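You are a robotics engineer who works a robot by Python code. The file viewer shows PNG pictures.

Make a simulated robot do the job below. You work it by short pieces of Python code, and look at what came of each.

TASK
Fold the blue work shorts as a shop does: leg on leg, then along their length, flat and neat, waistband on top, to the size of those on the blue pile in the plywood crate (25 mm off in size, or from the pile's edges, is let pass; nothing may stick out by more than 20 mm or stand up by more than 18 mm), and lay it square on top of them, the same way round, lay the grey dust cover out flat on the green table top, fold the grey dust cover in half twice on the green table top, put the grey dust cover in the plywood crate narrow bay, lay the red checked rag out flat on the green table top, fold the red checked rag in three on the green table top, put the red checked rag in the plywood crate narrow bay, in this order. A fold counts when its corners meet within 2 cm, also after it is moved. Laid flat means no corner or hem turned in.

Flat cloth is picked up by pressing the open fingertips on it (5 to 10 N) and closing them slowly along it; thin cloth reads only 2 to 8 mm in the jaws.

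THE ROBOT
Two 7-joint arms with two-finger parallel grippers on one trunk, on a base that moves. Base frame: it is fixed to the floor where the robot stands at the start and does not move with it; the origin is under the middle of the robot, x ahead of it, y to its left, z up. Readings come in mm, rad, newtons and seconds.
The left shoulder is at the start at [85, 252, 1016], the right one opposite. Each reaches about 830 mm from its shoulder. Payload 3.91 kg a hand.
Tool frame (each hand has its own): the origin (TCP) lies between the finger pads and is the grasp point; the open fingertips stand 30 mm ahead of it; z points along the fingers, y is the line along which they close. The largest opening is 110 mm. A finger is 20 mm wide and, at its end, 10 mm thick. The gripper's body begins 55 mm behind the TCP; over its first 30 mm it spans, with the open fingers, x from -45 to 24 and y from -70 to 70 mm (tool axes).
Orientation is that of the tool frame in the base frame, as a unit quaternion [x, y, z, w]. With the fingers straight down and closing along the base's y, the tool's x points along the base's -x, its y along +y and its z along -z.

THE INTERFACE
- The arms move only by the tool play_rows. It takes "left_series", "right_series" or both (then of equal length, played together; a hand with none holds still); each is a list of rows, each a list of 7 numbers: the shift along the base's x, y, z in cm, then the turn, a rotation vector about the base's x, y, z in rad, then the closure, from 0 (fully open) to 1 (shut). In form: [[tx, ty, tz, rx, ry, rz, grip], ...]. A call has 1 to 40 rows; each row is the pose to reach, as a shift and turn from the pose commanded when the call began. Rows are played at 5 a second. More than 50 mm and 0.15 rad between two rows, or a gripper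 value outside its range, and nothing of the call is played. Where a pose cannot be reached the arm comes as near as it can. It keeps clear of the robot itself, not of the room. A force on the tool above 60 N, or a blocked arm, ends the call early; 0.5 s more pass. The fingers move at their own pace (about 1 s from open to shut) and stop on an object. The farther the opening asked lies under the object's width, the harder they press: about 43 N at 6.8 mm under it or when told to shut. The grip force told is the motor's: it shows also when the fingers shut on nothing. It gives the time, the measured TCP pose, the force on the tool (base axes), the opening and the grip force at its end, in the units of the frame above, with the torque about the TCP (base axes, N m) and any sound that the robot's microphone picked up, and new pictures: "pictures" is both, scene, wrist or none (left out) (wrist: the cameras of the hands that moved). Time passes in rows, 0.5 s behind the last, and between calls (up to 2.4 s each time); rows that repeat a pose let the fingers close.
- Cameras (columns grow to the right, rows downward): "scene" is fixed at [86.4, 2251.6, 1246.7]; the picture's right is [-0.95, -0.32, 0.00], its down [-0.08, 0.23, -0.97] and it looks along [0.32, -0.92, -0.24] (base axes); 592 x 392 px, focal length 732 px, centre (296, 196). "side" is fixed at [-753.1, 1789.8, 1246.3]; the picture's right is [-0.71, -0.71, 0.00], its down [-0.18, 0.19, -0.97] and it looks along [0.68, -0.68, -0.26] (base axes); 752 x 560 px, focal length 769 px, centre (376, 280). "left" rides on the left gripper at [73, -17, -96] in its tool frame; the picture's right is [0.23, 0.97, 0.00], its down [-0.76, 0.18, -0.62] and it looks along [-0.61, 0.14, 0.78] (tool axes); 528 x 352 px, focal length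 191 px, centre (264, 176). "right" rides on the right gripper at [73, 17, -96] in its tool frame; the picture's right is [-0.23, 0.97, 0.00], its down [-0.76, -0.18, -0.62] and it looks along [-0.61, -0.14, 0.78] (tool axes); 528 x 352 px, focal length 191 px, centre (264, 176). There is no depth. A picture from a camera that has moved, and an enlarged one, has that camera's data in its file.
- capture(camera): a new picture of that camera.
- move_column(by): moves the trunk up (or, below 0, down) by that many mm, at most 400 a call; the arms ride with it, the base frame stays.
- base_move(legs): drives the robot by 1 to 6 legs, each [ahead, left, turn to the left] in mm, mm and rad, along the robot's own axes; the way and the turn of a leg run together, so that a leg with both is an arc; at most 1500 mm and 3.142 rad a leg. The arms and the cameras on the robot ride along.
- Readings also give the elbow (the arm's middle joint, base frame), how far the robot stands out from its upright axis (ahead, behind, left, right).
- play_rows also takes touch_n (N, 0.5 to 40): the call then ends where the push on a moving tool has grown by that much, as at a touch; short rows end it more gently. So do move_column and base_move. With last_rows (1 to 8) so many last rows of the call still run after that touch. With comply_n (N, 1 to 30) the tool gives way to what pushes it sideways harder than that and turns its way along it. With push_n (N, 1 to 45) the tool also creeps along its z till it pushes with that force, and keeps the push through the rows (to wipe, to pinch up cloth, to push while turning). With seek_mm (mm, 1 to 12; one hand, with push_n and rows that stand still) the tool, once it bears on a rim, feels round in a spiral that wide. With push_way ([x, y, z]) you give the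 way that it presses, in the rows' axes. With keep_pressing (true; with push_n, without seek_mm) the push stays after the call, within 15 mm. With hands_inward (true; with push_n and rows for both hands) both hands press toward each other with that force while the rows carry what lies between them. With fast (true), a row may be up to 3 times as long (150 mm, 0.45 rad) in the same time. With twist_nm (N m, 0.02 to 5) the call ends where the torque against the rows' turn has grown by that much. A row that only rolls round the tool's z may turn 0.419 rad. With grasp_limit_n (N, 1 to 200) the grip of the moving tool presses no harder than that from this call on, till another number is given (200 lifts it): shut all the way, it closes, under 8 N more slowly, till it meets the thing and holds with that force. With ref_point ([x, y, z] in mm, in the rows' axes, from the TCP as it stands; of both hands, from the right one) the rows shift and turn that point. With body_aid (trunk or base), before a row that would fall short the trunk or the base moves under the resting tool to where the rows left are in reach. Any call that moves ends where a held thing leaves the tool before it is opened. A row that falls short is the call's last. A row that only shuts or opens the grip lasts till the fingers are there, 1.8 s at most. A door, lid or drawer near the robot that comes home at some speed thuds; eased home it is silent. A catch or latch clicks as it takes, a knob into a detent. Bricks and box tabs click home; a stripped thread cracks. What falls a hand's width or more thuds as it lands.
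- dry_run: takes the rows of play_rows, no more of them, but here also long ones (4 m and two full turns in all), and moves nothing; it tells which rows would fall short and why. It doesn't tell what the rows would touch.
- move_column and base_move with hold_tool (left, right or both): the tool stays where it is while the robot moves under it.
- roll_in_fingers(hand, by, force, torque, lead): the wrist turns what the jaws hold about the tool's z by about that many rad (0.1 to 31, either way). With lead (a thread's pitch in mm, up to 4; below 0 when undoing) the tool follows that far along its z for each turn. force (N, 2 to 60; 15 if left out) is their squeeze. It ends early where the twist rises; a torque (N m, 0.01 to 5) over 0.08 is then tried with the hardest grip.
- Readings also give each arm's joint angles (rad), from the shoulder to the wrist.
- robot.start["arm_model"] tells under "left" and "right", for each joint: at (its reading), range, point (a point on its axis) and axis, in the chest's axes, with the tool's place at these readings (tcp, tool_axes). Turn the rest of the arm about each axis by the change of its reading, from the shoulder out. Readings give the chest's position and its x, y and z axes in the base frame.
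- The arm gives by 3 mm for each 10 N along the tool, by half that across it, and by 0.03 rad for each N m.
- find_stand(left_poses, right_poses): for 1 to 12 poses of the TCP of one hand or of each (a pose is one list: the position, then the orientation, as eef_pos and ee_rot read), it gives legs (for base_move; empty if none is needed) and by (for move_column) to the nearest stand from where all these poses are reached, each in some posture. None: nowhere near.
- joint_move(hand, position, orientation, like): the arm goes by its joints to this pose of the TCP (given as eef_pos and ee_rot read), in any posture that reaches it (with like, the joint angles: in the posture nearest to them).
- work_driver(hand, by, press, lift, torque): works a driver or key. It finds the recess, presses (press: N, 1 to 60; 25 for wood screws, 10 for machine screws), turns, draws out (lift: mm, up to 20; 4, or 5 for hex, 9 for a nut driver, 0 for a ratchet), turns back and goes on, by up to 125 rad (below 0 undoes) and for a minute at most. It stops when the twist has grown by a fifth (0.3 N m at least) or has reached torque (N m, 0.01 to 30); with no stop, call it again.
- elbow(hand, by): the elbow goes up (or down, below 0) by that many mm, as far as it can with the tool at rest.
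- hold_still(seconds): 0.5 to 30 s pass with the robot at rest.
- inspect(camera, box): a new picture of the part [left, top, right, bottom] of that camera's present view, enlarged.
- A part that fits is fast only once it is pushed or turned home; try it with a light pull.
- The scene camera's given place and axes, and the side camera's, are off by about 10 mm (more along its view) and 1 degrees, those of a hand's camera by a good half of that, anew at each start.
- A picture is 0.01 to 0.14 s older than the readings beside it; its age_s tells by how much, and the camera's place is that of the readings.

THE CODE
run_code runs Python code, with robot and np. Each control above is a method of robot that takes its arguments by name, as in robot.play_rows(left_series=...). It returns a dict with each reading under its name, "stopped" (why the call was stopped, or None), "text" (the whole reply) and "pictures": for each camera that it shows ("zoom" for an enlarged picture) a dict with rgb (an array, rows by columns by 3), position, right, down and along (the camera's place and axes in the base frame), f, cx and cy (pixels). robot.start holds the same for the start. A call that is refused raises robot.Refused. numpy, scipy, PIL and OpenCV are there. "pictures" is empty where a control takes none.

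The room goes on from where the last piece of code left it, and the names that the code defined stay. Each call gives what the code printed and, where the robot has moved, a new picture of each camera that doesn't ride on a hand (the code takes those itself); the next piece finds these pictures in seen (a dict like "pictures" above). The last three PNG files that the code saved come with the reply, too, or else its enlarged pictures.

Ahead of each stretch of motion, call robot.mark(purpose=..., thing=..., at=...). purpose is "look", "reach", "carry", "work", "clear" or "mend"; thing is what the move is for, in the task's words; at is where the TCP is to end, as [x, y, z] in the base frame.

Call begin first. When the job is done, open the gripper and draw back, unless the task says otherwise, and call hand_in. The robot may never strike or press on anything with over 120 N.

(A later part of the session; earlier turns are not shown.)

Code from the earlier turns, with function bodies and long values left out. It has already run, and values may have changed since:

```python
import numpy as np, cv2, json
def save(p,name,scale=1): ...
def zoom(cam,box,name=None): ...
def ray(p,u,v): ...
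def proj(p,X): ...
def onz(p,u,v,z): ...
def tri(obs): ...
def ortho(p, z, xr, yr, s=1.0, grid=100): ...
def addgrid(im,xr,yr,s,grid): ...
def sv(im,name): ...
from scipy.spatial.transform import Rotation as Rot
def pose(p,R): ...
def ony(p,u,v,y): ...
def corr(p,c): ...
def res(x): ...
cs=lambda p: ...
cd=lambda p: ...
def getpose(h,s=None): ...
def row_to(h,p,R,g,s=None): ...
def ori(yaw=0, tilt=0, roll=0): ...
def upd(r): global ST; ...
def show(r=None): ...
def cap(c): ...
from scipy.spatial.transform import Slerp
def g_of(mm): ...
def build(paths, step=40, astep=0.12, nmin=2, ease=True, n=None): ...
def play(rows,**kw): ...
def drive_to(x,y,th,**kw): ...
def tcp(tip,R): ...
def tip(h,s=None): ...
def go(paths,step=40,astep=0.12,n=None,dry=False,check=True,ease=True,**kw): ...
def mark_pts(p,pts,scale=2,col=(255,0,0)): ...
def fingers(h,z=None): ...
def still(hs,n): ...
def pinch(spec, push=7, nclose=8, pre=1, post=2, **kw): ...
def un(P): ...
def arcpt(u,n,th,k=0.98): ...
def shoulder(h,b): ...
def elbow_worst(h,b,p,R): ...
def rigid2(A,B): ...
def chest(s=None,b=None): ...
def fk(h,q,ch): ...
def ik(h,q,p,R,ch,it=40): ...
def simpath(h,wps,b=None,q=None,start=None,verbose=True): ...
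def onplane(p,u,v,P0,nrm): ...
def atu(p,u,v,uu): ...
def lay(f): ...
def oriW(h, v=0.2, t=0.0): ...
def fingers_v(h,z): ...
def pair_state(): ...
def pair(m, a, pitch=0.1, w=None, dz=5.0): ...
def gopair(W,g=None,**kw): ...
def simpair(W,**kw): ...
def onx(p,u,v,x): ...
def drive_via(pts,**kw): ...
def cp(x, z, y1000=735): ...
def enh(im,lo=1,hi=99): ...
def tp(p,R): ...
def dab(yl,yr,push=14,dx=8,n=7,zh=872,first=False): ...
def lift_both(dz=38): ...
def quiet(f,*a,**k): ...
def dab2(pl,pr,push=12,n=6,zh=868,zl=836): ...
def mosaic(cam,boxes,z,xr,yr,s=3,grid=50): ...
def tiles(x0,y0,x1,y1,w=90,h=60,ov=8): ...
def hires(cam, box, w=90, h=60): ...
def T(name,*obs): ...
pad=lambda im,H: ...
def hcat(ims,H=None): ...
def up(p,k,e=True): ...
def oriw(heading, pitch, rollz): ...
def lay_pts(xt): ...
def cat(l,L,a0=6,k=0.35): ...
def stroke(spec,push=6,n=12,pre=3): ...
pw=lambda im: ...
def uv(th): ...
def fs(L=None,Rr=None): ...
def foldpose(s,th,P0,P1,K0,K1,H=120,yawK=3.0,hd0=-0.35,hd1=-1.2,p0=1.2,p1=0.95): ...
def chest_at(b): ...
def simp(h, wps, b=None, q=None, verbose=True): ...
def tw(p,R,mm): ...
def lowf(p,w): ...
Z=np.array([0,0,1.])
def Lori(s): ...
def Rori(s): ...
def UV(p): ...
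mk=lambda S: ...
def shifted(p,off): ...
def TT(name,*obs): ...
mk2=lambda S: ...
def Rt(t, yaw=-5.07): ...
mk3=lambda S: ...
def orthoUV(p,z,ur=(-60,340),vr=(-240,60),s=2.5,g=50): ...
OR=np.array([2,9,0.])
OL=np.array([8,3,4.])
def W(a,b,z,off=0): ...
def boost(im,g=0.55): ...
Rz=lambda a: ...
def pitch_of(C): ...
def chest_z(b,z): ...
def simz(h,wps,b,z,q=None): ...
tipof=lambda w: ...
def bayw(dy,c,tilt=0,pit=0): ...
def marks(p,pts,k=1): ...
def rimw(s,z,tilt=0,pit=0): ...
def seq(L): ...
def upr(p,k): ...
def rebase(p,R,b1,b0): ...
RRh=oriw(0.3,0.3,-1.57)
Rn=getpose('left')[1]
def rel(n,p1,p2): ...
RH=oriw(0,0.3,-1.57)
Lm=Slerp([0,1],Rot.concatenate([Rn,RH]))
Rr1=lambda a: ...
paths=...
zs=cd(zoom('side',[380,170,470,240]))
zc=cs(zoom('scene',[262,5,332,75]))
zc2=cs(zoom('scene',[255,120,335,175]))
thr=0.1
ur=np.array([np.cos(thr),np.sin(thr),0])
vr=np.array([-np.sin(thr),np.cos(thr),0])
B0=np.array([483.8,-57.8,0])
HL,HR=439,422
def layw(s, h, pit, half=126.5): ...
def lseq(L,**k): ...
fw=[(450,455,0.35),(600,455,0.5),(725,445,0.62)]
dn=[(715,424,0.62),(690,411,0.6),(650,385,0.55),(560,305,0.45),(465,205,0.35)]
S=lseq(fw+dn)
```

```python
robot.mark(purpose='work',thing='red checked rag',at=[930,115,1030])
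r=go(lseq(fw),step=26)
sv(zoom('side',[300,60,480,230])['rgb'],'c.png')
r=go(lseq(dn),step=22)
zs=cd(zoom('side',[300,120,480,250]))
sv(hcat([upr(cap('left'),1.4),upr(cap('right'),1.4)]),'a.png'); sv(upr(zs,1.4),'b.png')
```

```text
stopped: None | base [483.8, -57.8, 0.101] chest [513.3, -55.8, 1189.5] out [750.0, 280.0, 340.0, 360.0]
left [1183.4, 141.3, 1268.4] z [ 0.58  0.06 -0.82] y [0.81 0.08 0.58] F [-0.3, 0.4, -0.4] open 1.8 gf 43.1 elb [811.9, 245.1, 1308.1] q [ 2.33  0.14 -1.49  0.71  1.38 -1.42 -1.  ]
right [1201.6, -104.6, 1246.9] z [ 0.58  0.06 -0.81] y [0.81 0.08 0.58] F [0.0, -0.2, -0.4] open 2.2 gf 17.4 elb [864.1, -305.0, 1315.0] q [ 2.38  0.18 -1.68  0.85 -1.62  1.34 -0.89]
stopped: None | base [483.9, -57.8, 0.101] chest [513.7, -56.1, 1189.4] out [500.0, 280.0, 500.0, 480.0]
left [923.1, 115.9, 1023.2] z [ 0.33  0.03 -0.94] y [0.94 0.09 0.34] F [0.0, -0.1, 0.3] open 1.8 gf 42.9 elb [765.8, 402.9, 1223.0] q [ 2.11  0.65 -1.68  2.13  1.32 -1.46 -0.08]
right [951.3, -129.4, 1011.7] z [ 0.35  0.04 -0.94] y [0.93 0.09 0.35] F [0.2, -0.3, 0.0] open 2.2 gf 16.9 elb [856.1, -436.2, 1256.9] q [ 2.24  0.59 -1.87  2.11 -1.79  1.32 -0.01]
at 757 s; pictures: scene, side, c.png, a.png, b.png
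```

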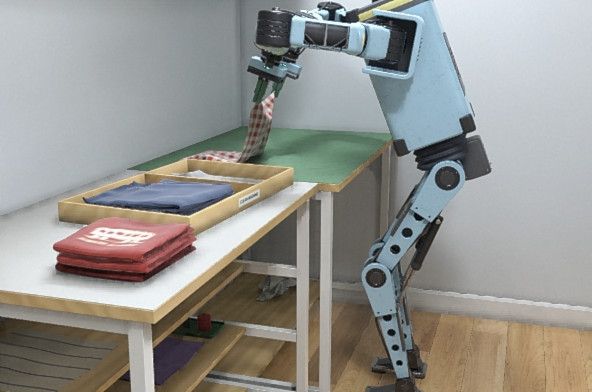

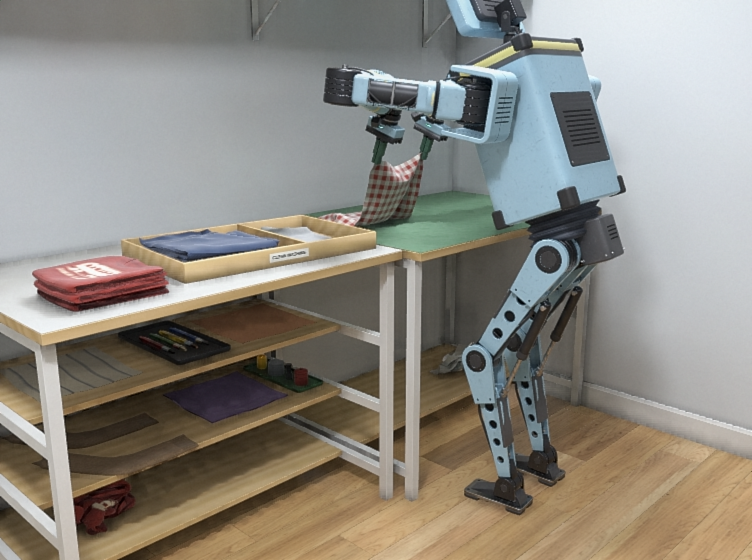

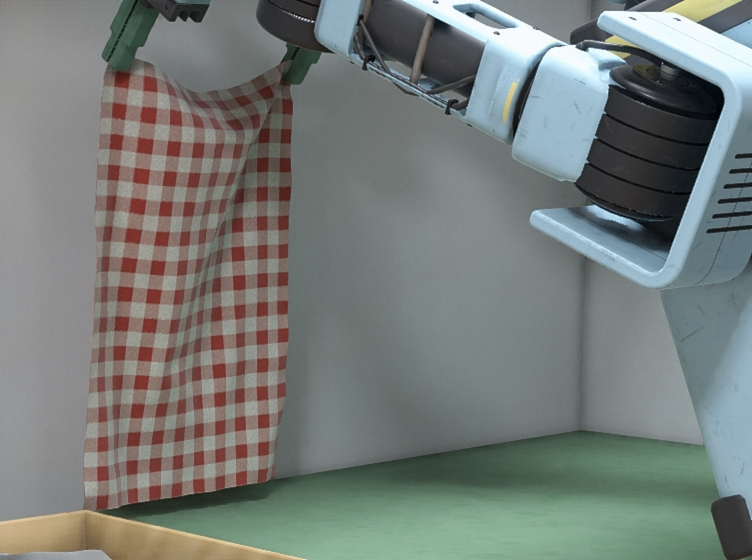

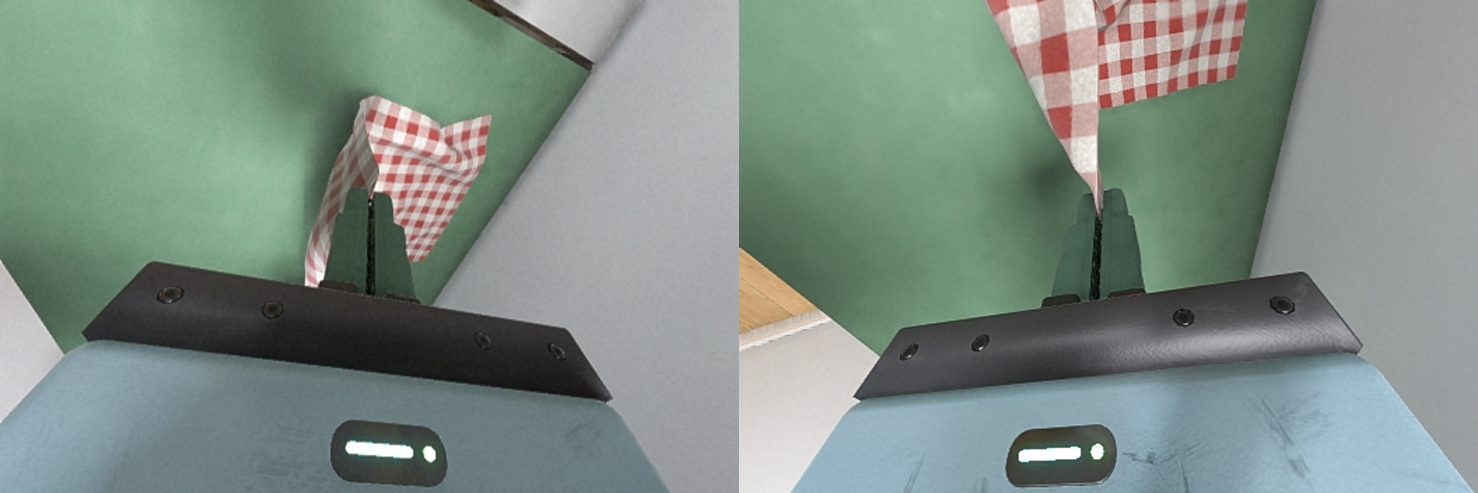

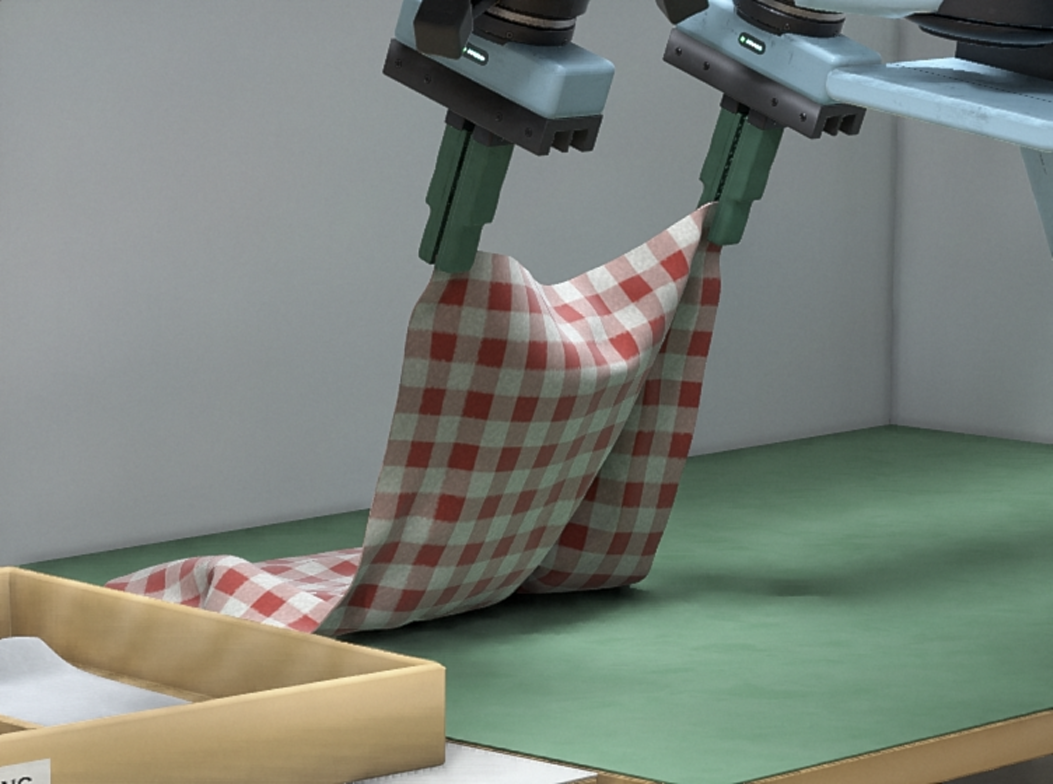

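```python
robot.mark(purpose='work',thing='red checked rag',at=[790,100,1020])
r=upd(robot.base_move(legs=[[-140,0,0]])); show()
pl=cap('left'); pr=cap('right')
sv(hcat([upr(pl,1.4),upr(pr,1.4)]),'a.png'); zs=cd(zoom('side',[320,130,500,260])); sv(upr(zs,1.4),'b.png')
sv(hcat([ortho(shifted(pl,OL),780,(600,1250),(-260,240),1.3,grid=50),ortho(shifted(pr,OR),780,(600,1250),(-260,240),1.3,grid=50)]),'c.png')
```

```text
stopped: None | base [339.4, -75.2, 0.106] chest [372.6, -70.4, 1189.4] out [500.0, 280.0, 500.0, 480.0]
left [782.0, 102.5, 1023.1] z [ 0.34  0.04 -0.94] y [0.94 0.09 0.34] F [0.5, -0.1, -0.1] open 1.8 gf 43.7 elb [623.0, 388.9, 1223.0] q [ 2.11  0.65 -1.68  2.13  1.32 -1.46 -0.08]
right [810.6, -142.7, 1011.4] z [ 0.34  0.03 -0.94] y [0.93 0.1  0.35] F [0.3, 0.0, -0.1] open 2.2 gf 17.1 elb [714.9, -448.9, 1257.0] q [ 2.24  0.59 -1.87  2.11 -1.79  1.32 -0.01]
at 759 s; pictures: scene, side, a.png, b.png, c.png
```

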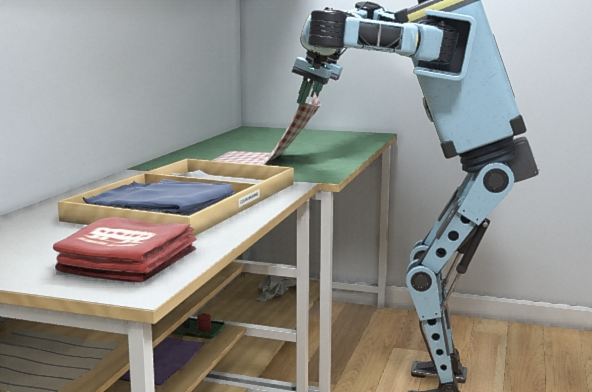

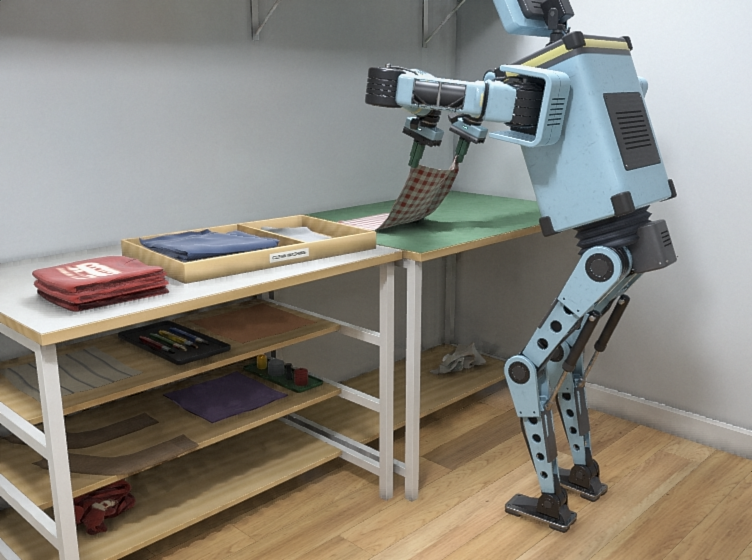

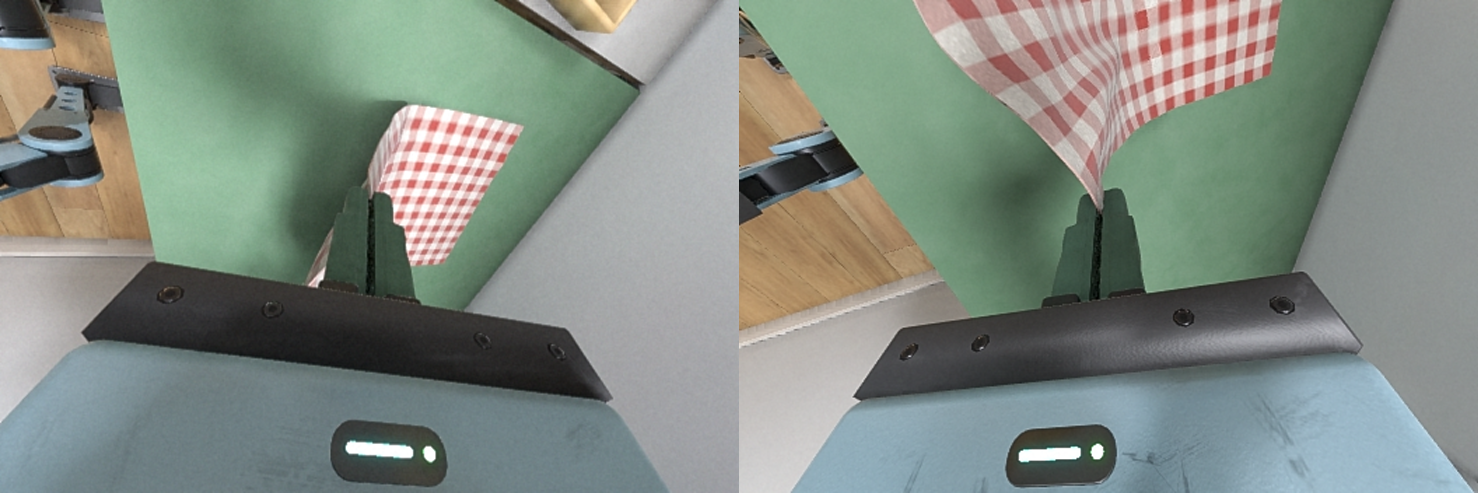

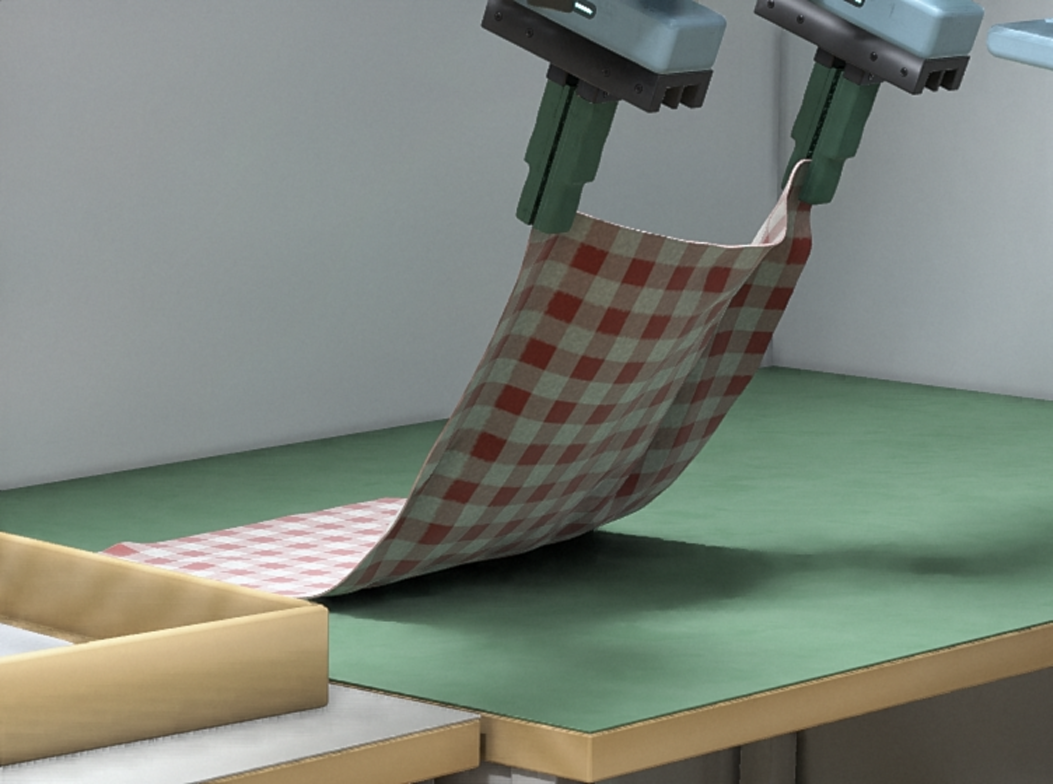

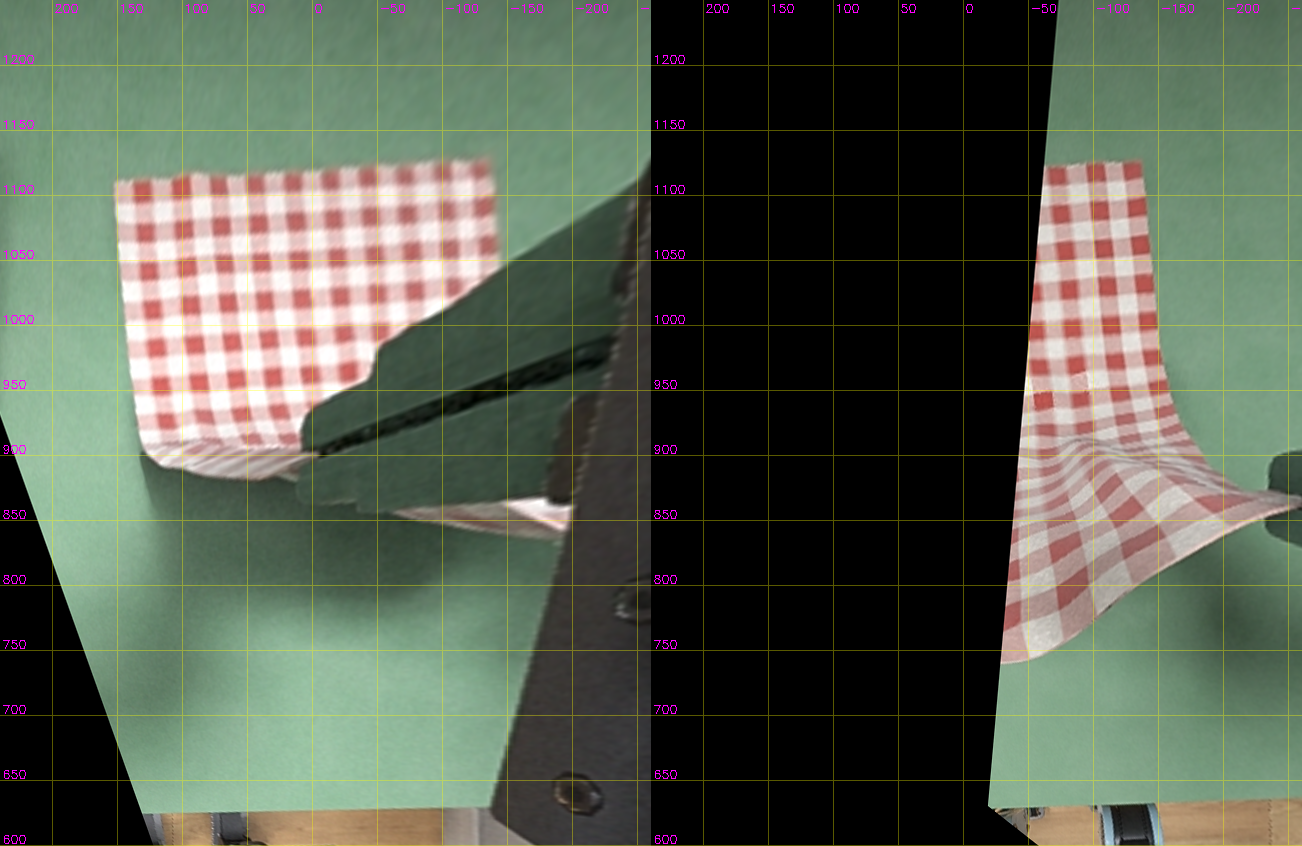

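```python
thr=0.08; ur=np.array([np.cos(thr),np.sin(thr),0]); vr=np.array([-np.sin(thr),np.cos(thr),0])
FL=np.array([1110,152,778.]); FR=np.array([1126,-137,778.])
def endw(tr_,h,pit,inL=9,inR=18):
    R_=oriw(thr,pit,thr-1.57); d=17*np.clip(h/420,0,1)
    return tp(FL-tr_*ur-inL*vr+(h+d)*Z+OL,R_),tp(FR-(tr_-17+d)*ur+inR*vr+h*Z+OR,R_)
print([tipof(w)[0].round() for w in endw(330,205,0.35)],tip('left'),tip('right'))
L_=[(380,138,0.3),(424,62,0.2),(439,22,0.15),(444,8,0.14)]
w=[endw(*x) for x in L_]; S={'left':[x[0] for x in w],'right':[x[1] for x in w]}
for h in ('left','right'): simp(h,[tipof(w) for w in S[h]])
print([tipof(x)[0].round() for x in w[-1]])
print(go(S,step=20,dry=True))
```

```text
[array([790., 120., 995.]), array([ 806., -136.,  983.])] [792.07  103.592 994.862] [ 820.921 -141.663  983.25 ]
  left q [ 1.73  0.68 -1.95  2.22  0.95 -1.29  0.09] margin 0.22 j4 err 0 elbow [ 610.  397. 1110.] min y 396 z 1110
  right q [ 1.86  0.48 -2.1   2.16 -2.13  1.2   0.3 ] margin 0.26 j4 err 0 elbow [ 734. -417. 1138.] min y -446 z 1138
[array([676., 111., 790.]), array([ 701., -144.,  786.])]
DRY 14 every row is in reach
True
at 759 s; pictures: scene, side
```

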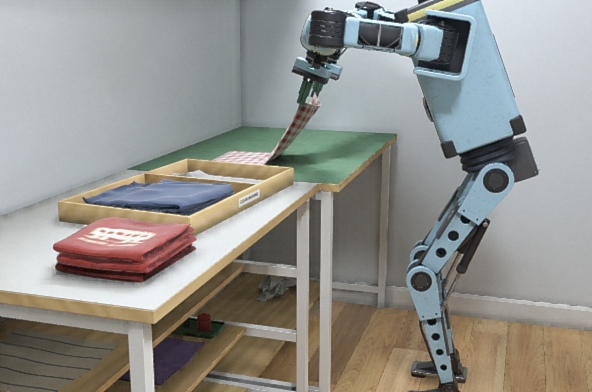

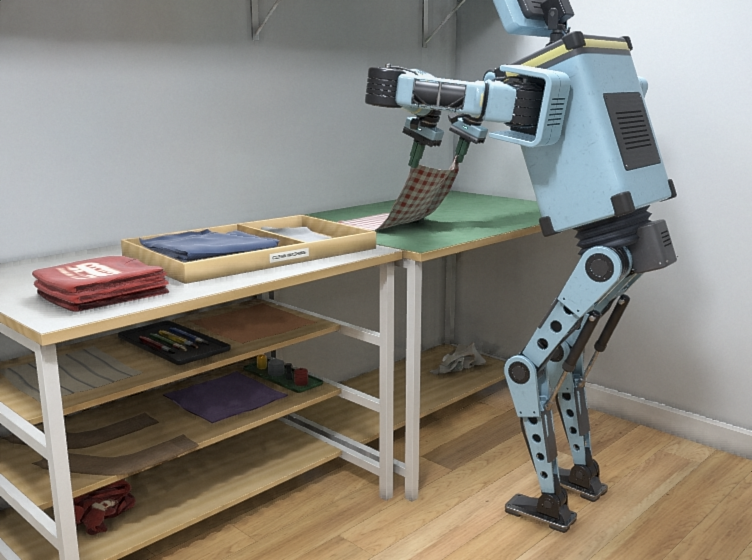

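```python
def endw(tr_,h,pit,inL=11,inR=16):
    R_=oriw(thr,pit,thr-1.57); d=17*np.clip(h/420,0,1)
    return tp(FL-tr_*ur-inL*vr+(h+d)*Z+OL,R_),tp(FR-(tr_-23)*ur+inR*vr+h*Z+OR,R_)
w=[endw(*x) for x in L_]; S={'left':[x[0] for x in w],'right':[x[1] for x in w]}
robot.mark(purpose='work',thing='red checked rag',at=[672,110,820])
r=go(S,step=20)
pl=cap('left'); pr=cap('right')
sv(hcat([upr(pl,1.4),upr(pr,1.4)]),'a.png'); zs=cd(zoom('side',[340,175,520,265])); sv(upr(zs,1.4),'b.png')
zc=cs(zoom('scene',[200,120,380,190])); sv(upr(zc,1.75),'c.png')
```

```text
stopped: None | base [339.2, -75.2, 0.106] chest [371.4, -70.7, 1189.5] out [420.0, 280.0, 510.0, 460.0]
left [671.5, 107.5, 821.5] z [ 0.14  0.01 -0.99] y [0.99 0.09 0.14] F [1.1, -0.7, 5.6] open 1.8 gf 43.8 elb [609.9, 396.0, 1106.8] q [ 1.72  0.68 -1.94  2.22  0.95 -1.3   0.1 ]
right [702.8, -146.1, 816.9] z [ 0.14  0.01 -0.99] y [0.99 0.08 0.14] F [2.0, -0.1, 4.3] open 2.2 gf 16.6 elb [731.9, -420.8, 1139.2] q [ 1.86  0.49 -2.09  2.15 -2.13  1.2   0.28]
at 762 s; pictures: scene, side, a.png, b.png, c.png
```

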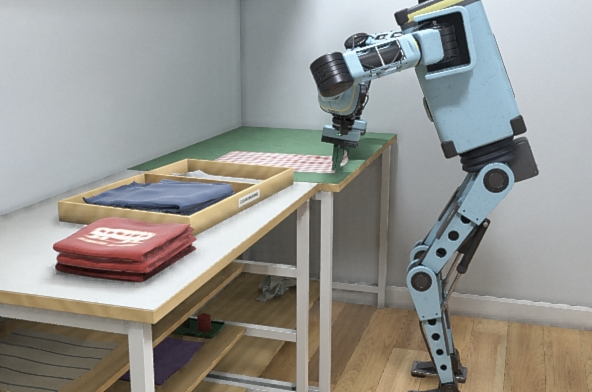

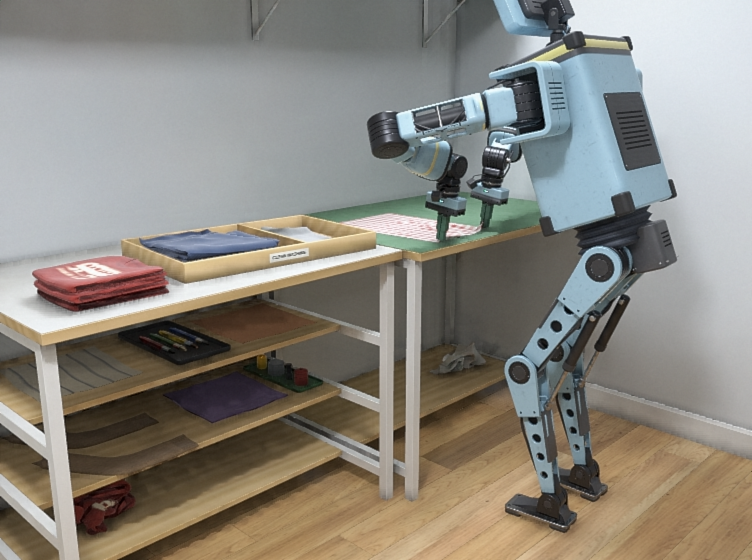

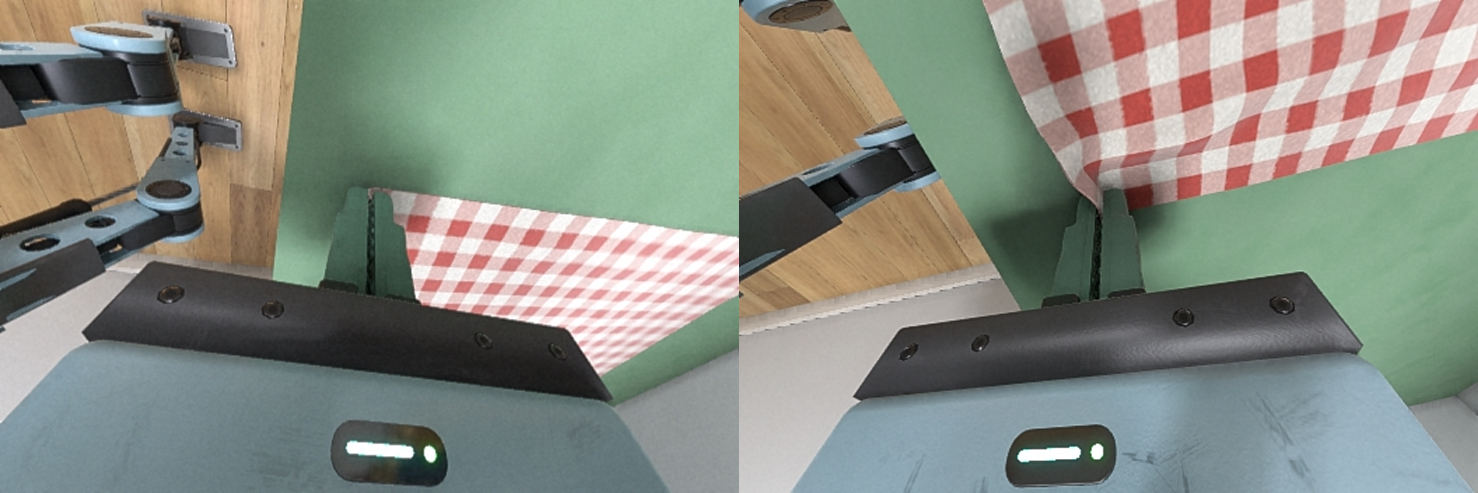

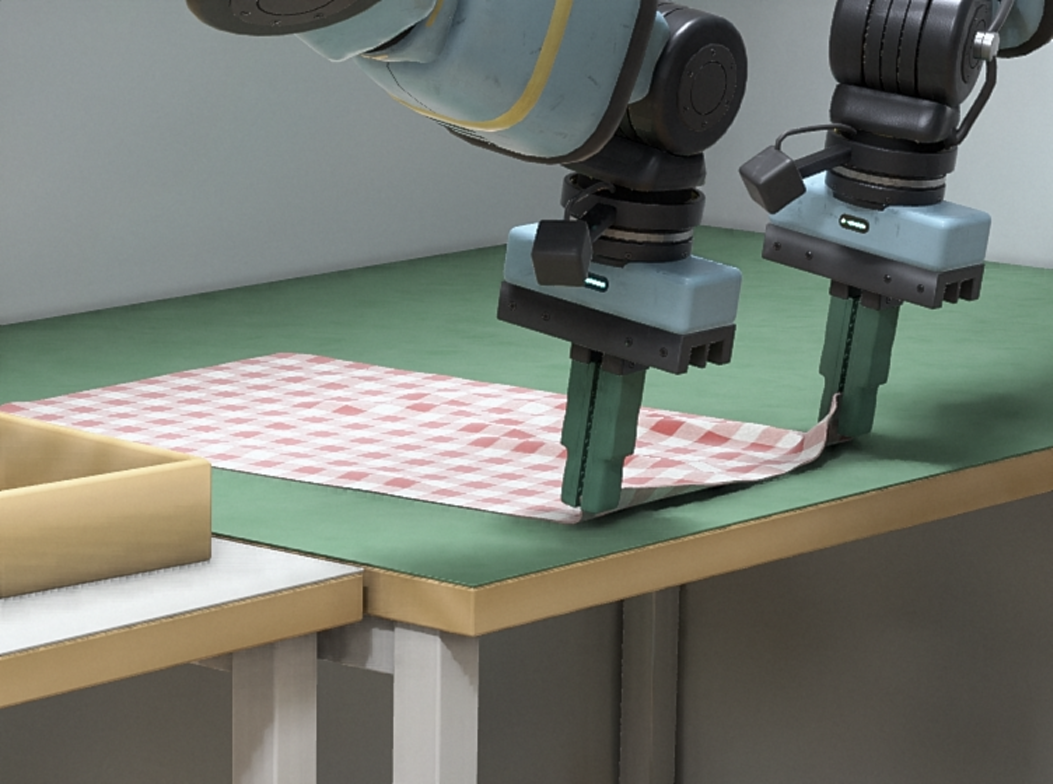

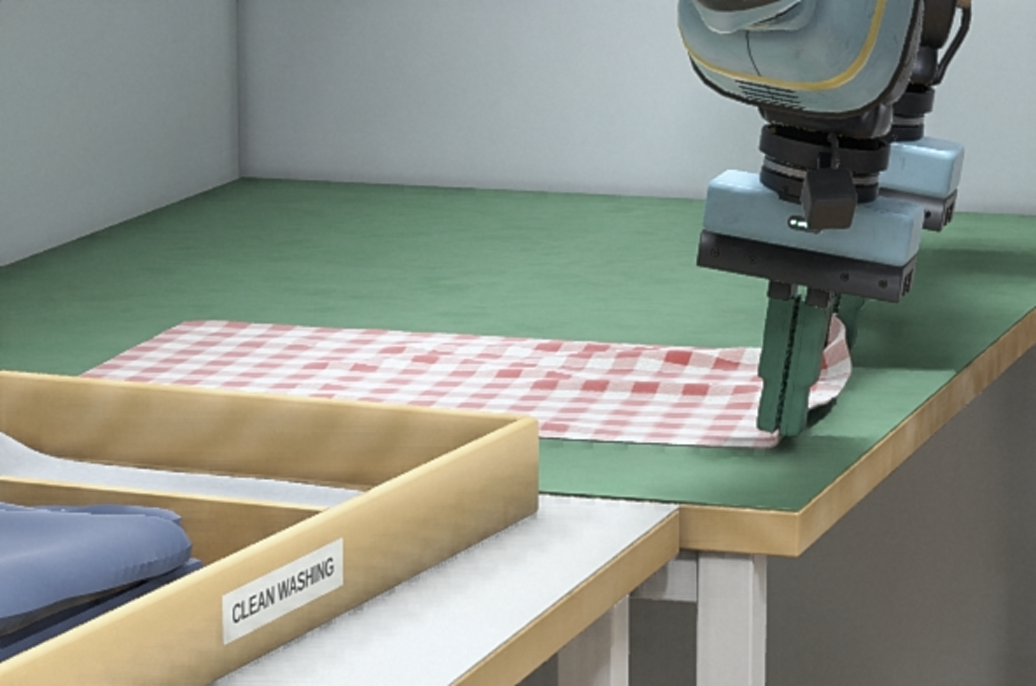

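```python
tl,tr=tip('left').copy(),tip('right').copy(); RLn,RRn=getpose('left')[1],getpose('right')[1]
r=go({'left':[tp(tl+1*Z+1*vr,RLn)],'right':[tp(tr-8*vr+1*Z,RRn)]},n=3)
tl,tr=tip('left').copy(),tip('right').copy()
robot.mark(purpose='clear',thing='red checked rag',at=[680,110,880])
rows=build({'left':[tw(tl-10*ur,RLn,24)],'right':[tw(tr-10*ur,RRn,24)]},n=4); play(rows)
r=go({'left':[tw(tl-14*ur+22*Z,RLn,30),tw(tl-6*ur+60*Z,RLn,40)],'right':[tw(tr-16*ur+24*Z,RRn,30),tw(tr-20*ur+62*Z,RRn,40)]},step=20)
pl=cap('left'); pr=cap('right')
sv(hcat([upr(pl,1.4),upr(pr,1.4)]),'a.png'); zs=cd(zoom('side',[340,175,520,265])); sv(upr(zs,1.4),'b.png')
zc=cs(zoom('scene',[200,120,380,190])); sv(upr(zc,1.75),'c.png')
```

```text
stopped: None | base [339.1, -75.2, 0.106] chest [371.5, -70.5, 1189.3] out [420.0, 280.0, 520.0, 470.0]
left [670.9, 108.8, 821.9] z [ 0.14  0.01 -0.99] y [0.99 0.09 0.14] F [1.0, -1.1, 1.5] open 1.8 gf 43.0 elb [608.8, 397.1, 1108.1] q [ 1.72  0.68 -1.94  2.23  0.95 -1.3   0.09]
right [702.5, -153.6, 816.9] z [ 0.14  0.01 -0.99] y [0.99 0.08 0.14] F [-0.3, 0.7, 1.2] open 2.2 gf 16.8 elb [729.0, -428.9, 1138.9] q [ 1.86  0.52 -2.1   2.16 -2.13  1.19  0.27]
stopped: None | base [339.1, -75.2, 0.106] chest [371.4, -70.6, 1190.2] out [420.0, 280.0, 520.0, 480.0]
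left [664.1, 108.3, 882.6] z [ 0.14  0.01 -0.99] y [0.99 0.08 0.14] F [-0.1, -0.4, -0.3] open 39.6 gf 0.0 elb [609.1, 405.0, 1143.1] q [ 1.84  0.71 -1.88  2.34  1.09 -1.38  0.12]
right [681.7, -156.2, 878.8] z [ 0.15  0.01 -0.99] y [0.99 0.08 0.15] F [0.2, -0.2, 0.2] open 40.0 gf 0.0 elb [728.1, -438.1, 1175.9] q [ 1.97  0.55 -2.03  2.33 -2.02  1.28  0.32]
at 766 s; pictures: scene, side, a.png, b.png, c.png
```

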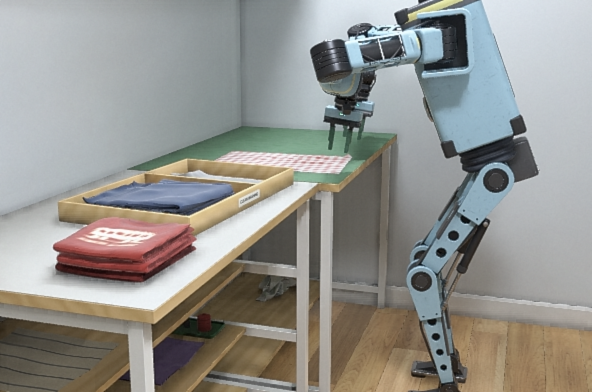

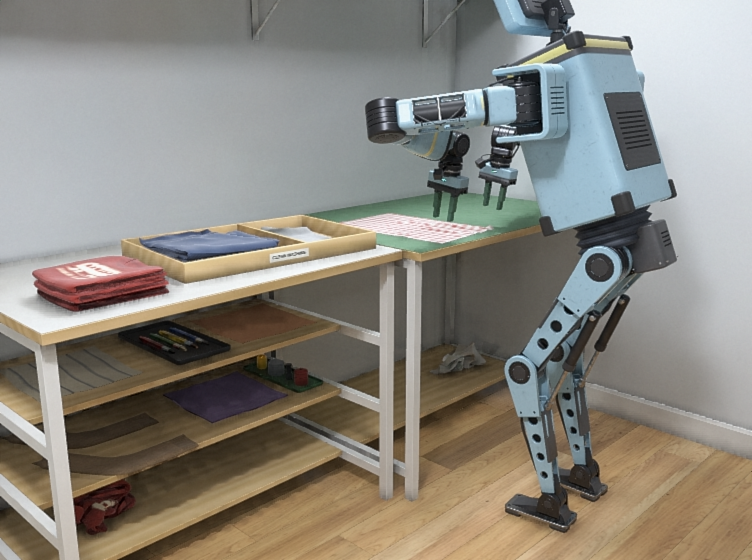

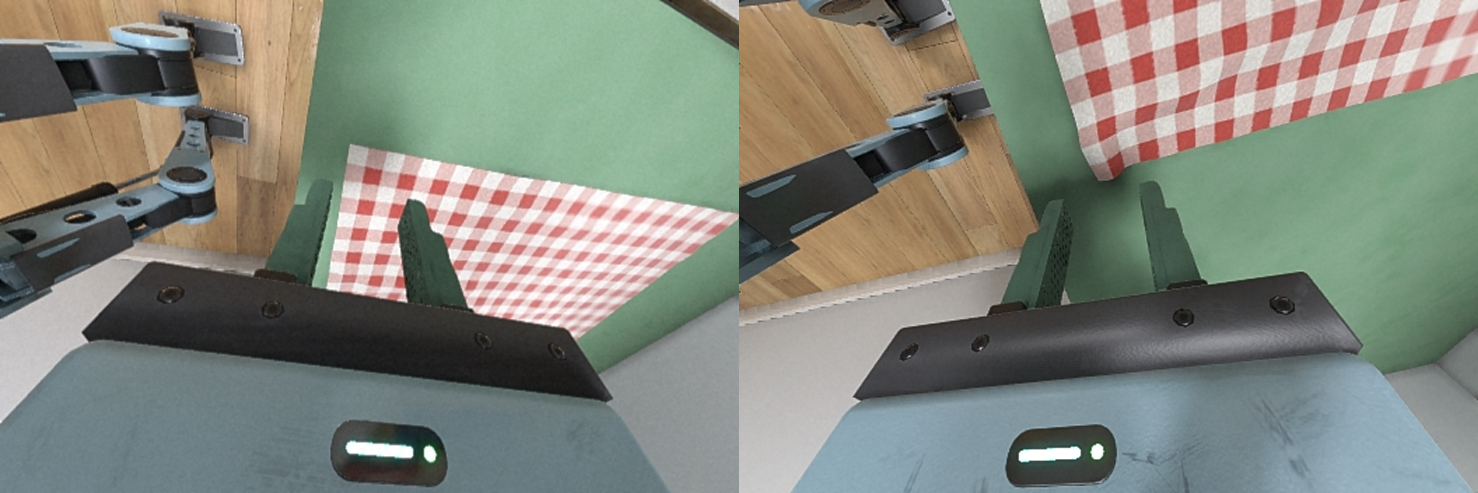

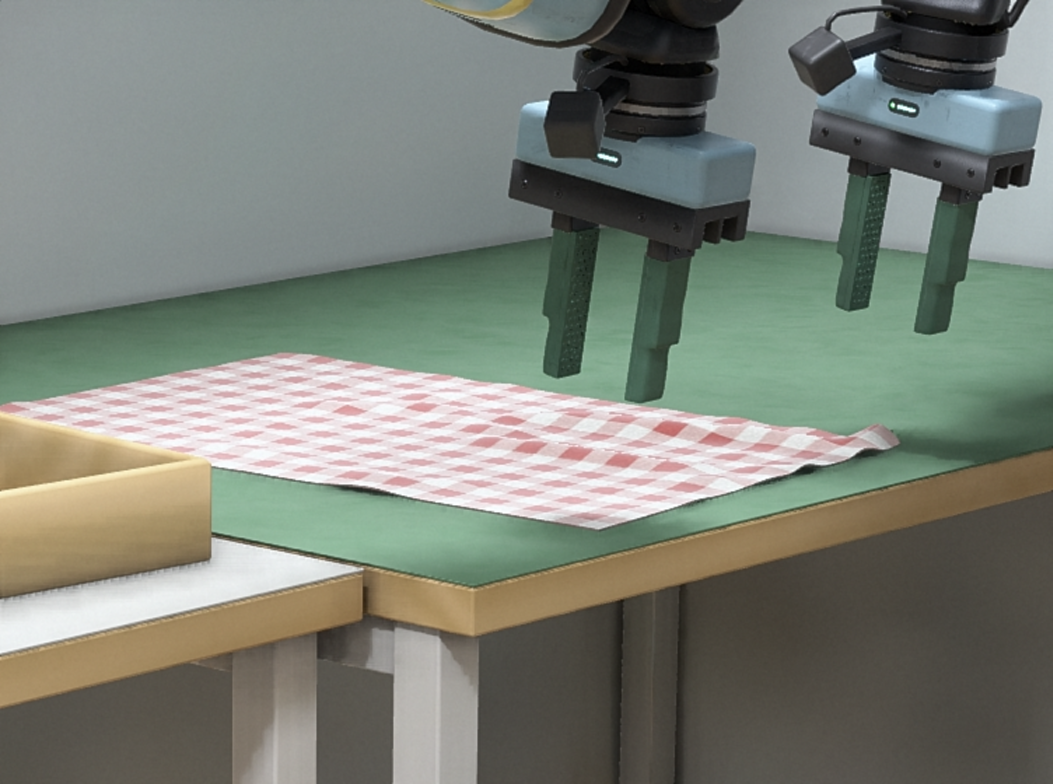

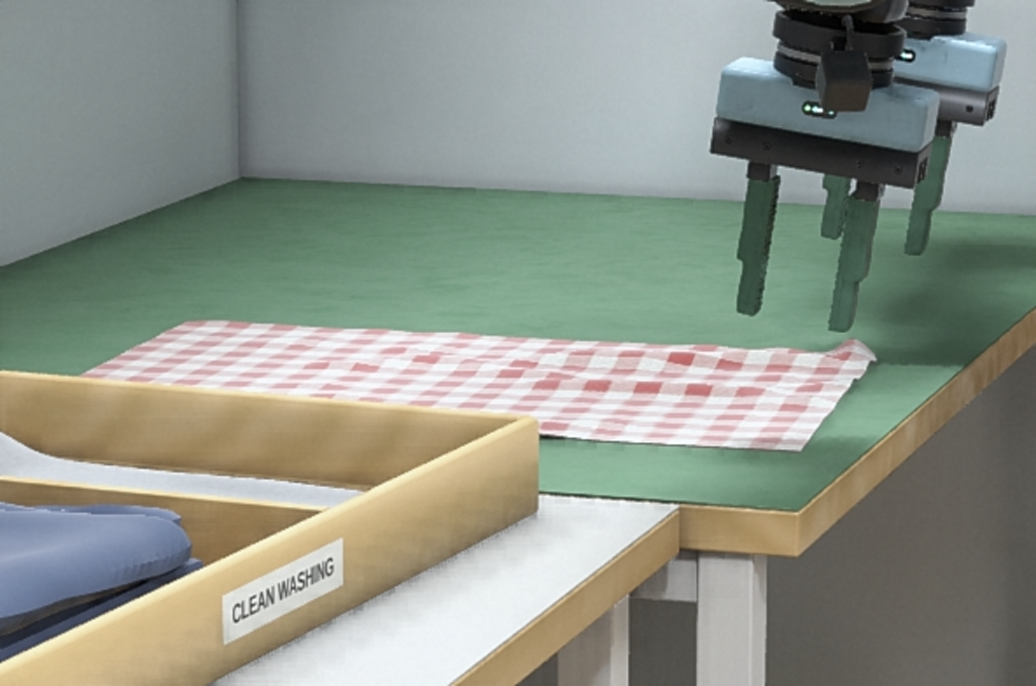

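```python
zr=zoom('right',[225,85,315,145]); zs=cd(zoom('side',[472,213,502,236])); zc=cs(zoom('scene',[330,145,360,165]))
sv(upr(zr,2),'a.png'); sv(hcat([upr(zs,1),upr(zc,560/392)]),'b.png')
sv(hcat([ortho(shifted(pl,OL),780,(600,1200),(-240,200),1.5,grid=50),ortho(shifted(pr,OR),780,(600,1200),(-240,200),1.5,grid=50)]),'c.png')
```

```text
at 766 s; pictures: a.png, b.png, c.png
```

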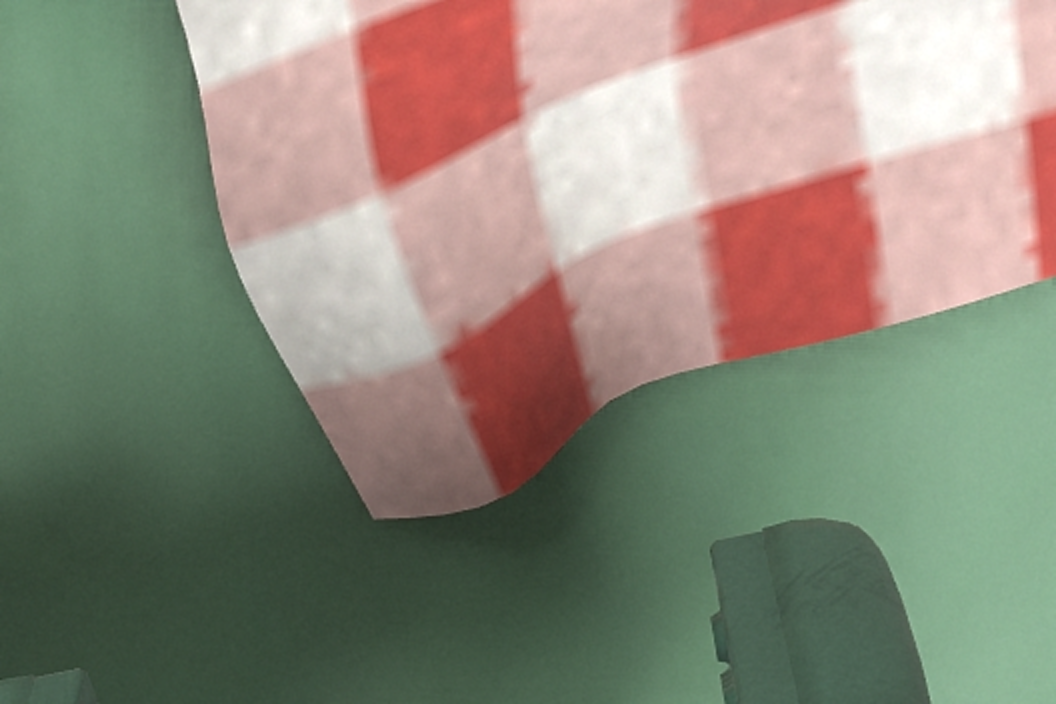

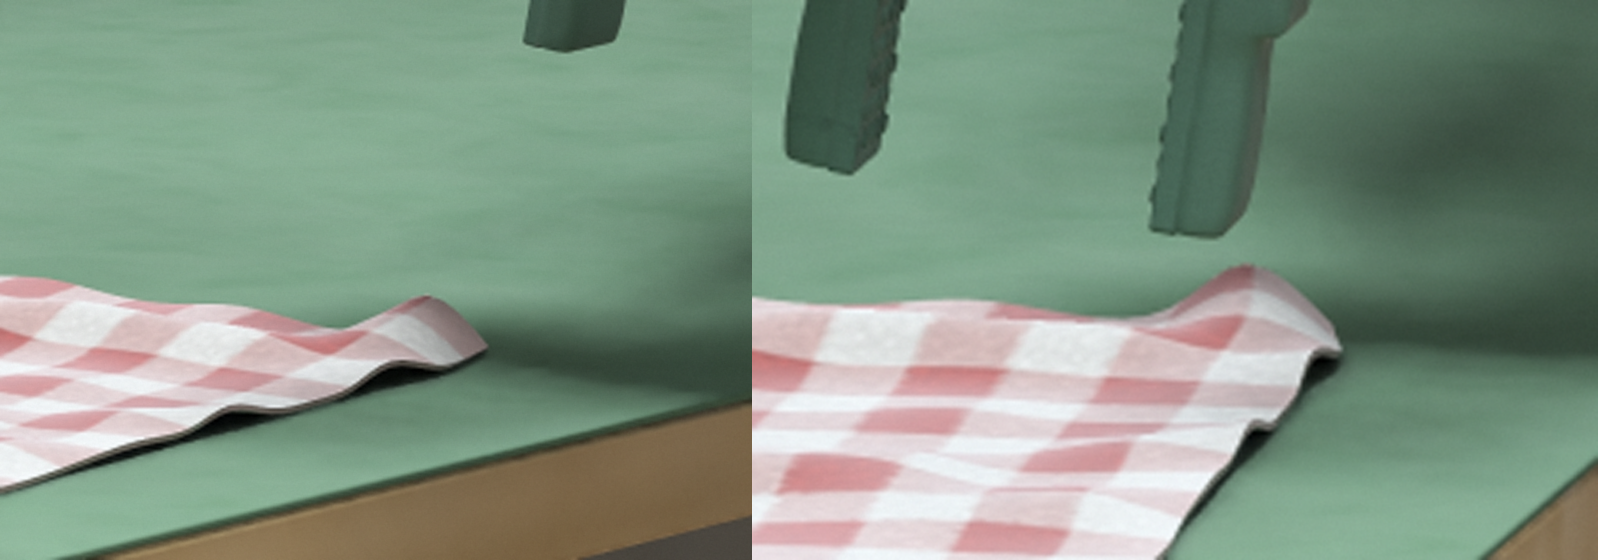

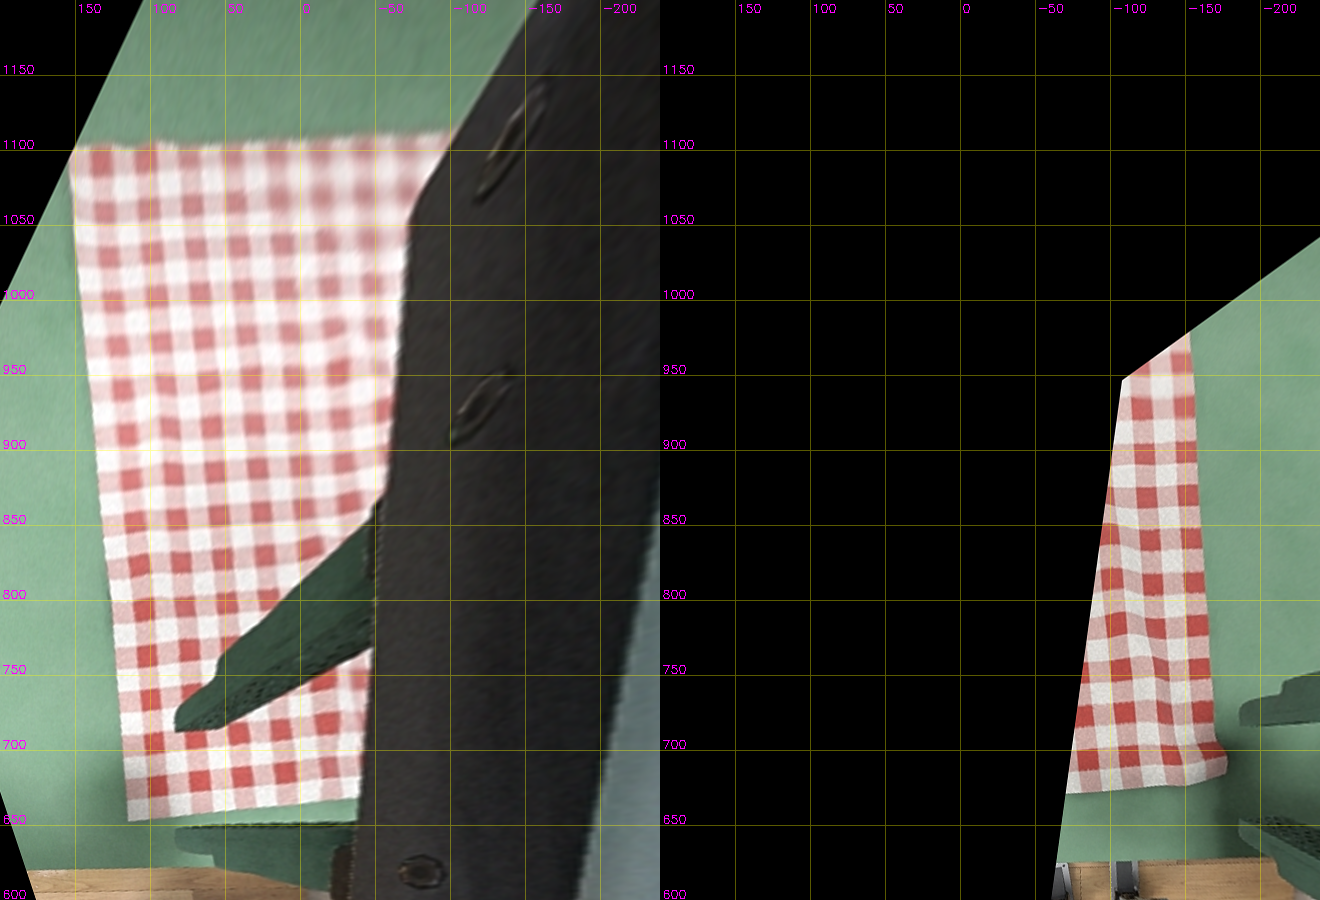

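```python
Rr_=shifted(zr,OR); kc=560/392
T('C4',(Rr_,2,374,518),(zs,1,428,296),(zc,kc,1252-752,265))
T('hem 1',(Rr_,2,303,389),(zs,1,478,336))
T('side 1',(Rr_,2,502,496),(zs,1,412,301))
T('hem 2',(Rr_,2,232,251),(zs,1,455,364))
Lp=shifted(pl,OL); Rp=shifted(pr,OR)
print('NL',onz(Lp,350/1.4,145/1.4,779).round(1),'right edge',[onz(Rr_,u_/2,v_/2,779).round(1) for u_,v_ in [(725,360),(882,325),(1040,281)]],'hem',[onz(Rr_,u_/2,v_/2,780).round(1) for u_,v_ in [(232,251),(203,95)]])
zs2=cd(zoom('side',[335,205,505,250])); zc2=cs(zoom('scene',[205,140,365,180]))
sv(upr(zs2,1.6),'a.png'); sv(upr(zc2,2),'b.png')
```

```text
C4 (array([ 690.8, -168.9,  790.6]), [7.3, 3.0, 4.4])
hem 1 (array([ 679.4, -163. ,  784.3]), [1.4, 1.4])
side 1 (array([ 697.7, -172. ,  788.2]), [2.4, 2.4])
hem 2 (array([ 675.8, -151.2,  780.8]), [1.3, 1.3])
NL [653.1 113.8 779. ] right edge [array([ 718.9, -169.1,  779. ]), array([ 733.7, -168.8,  779. ]), array([ 748.5, -167.7,  779. ])] hem [array([ 676.8, -150.6,  780. ]), array([ 677.1, -137.9,  780. ])]
at 766 s; pictures: a.png, b.png
```

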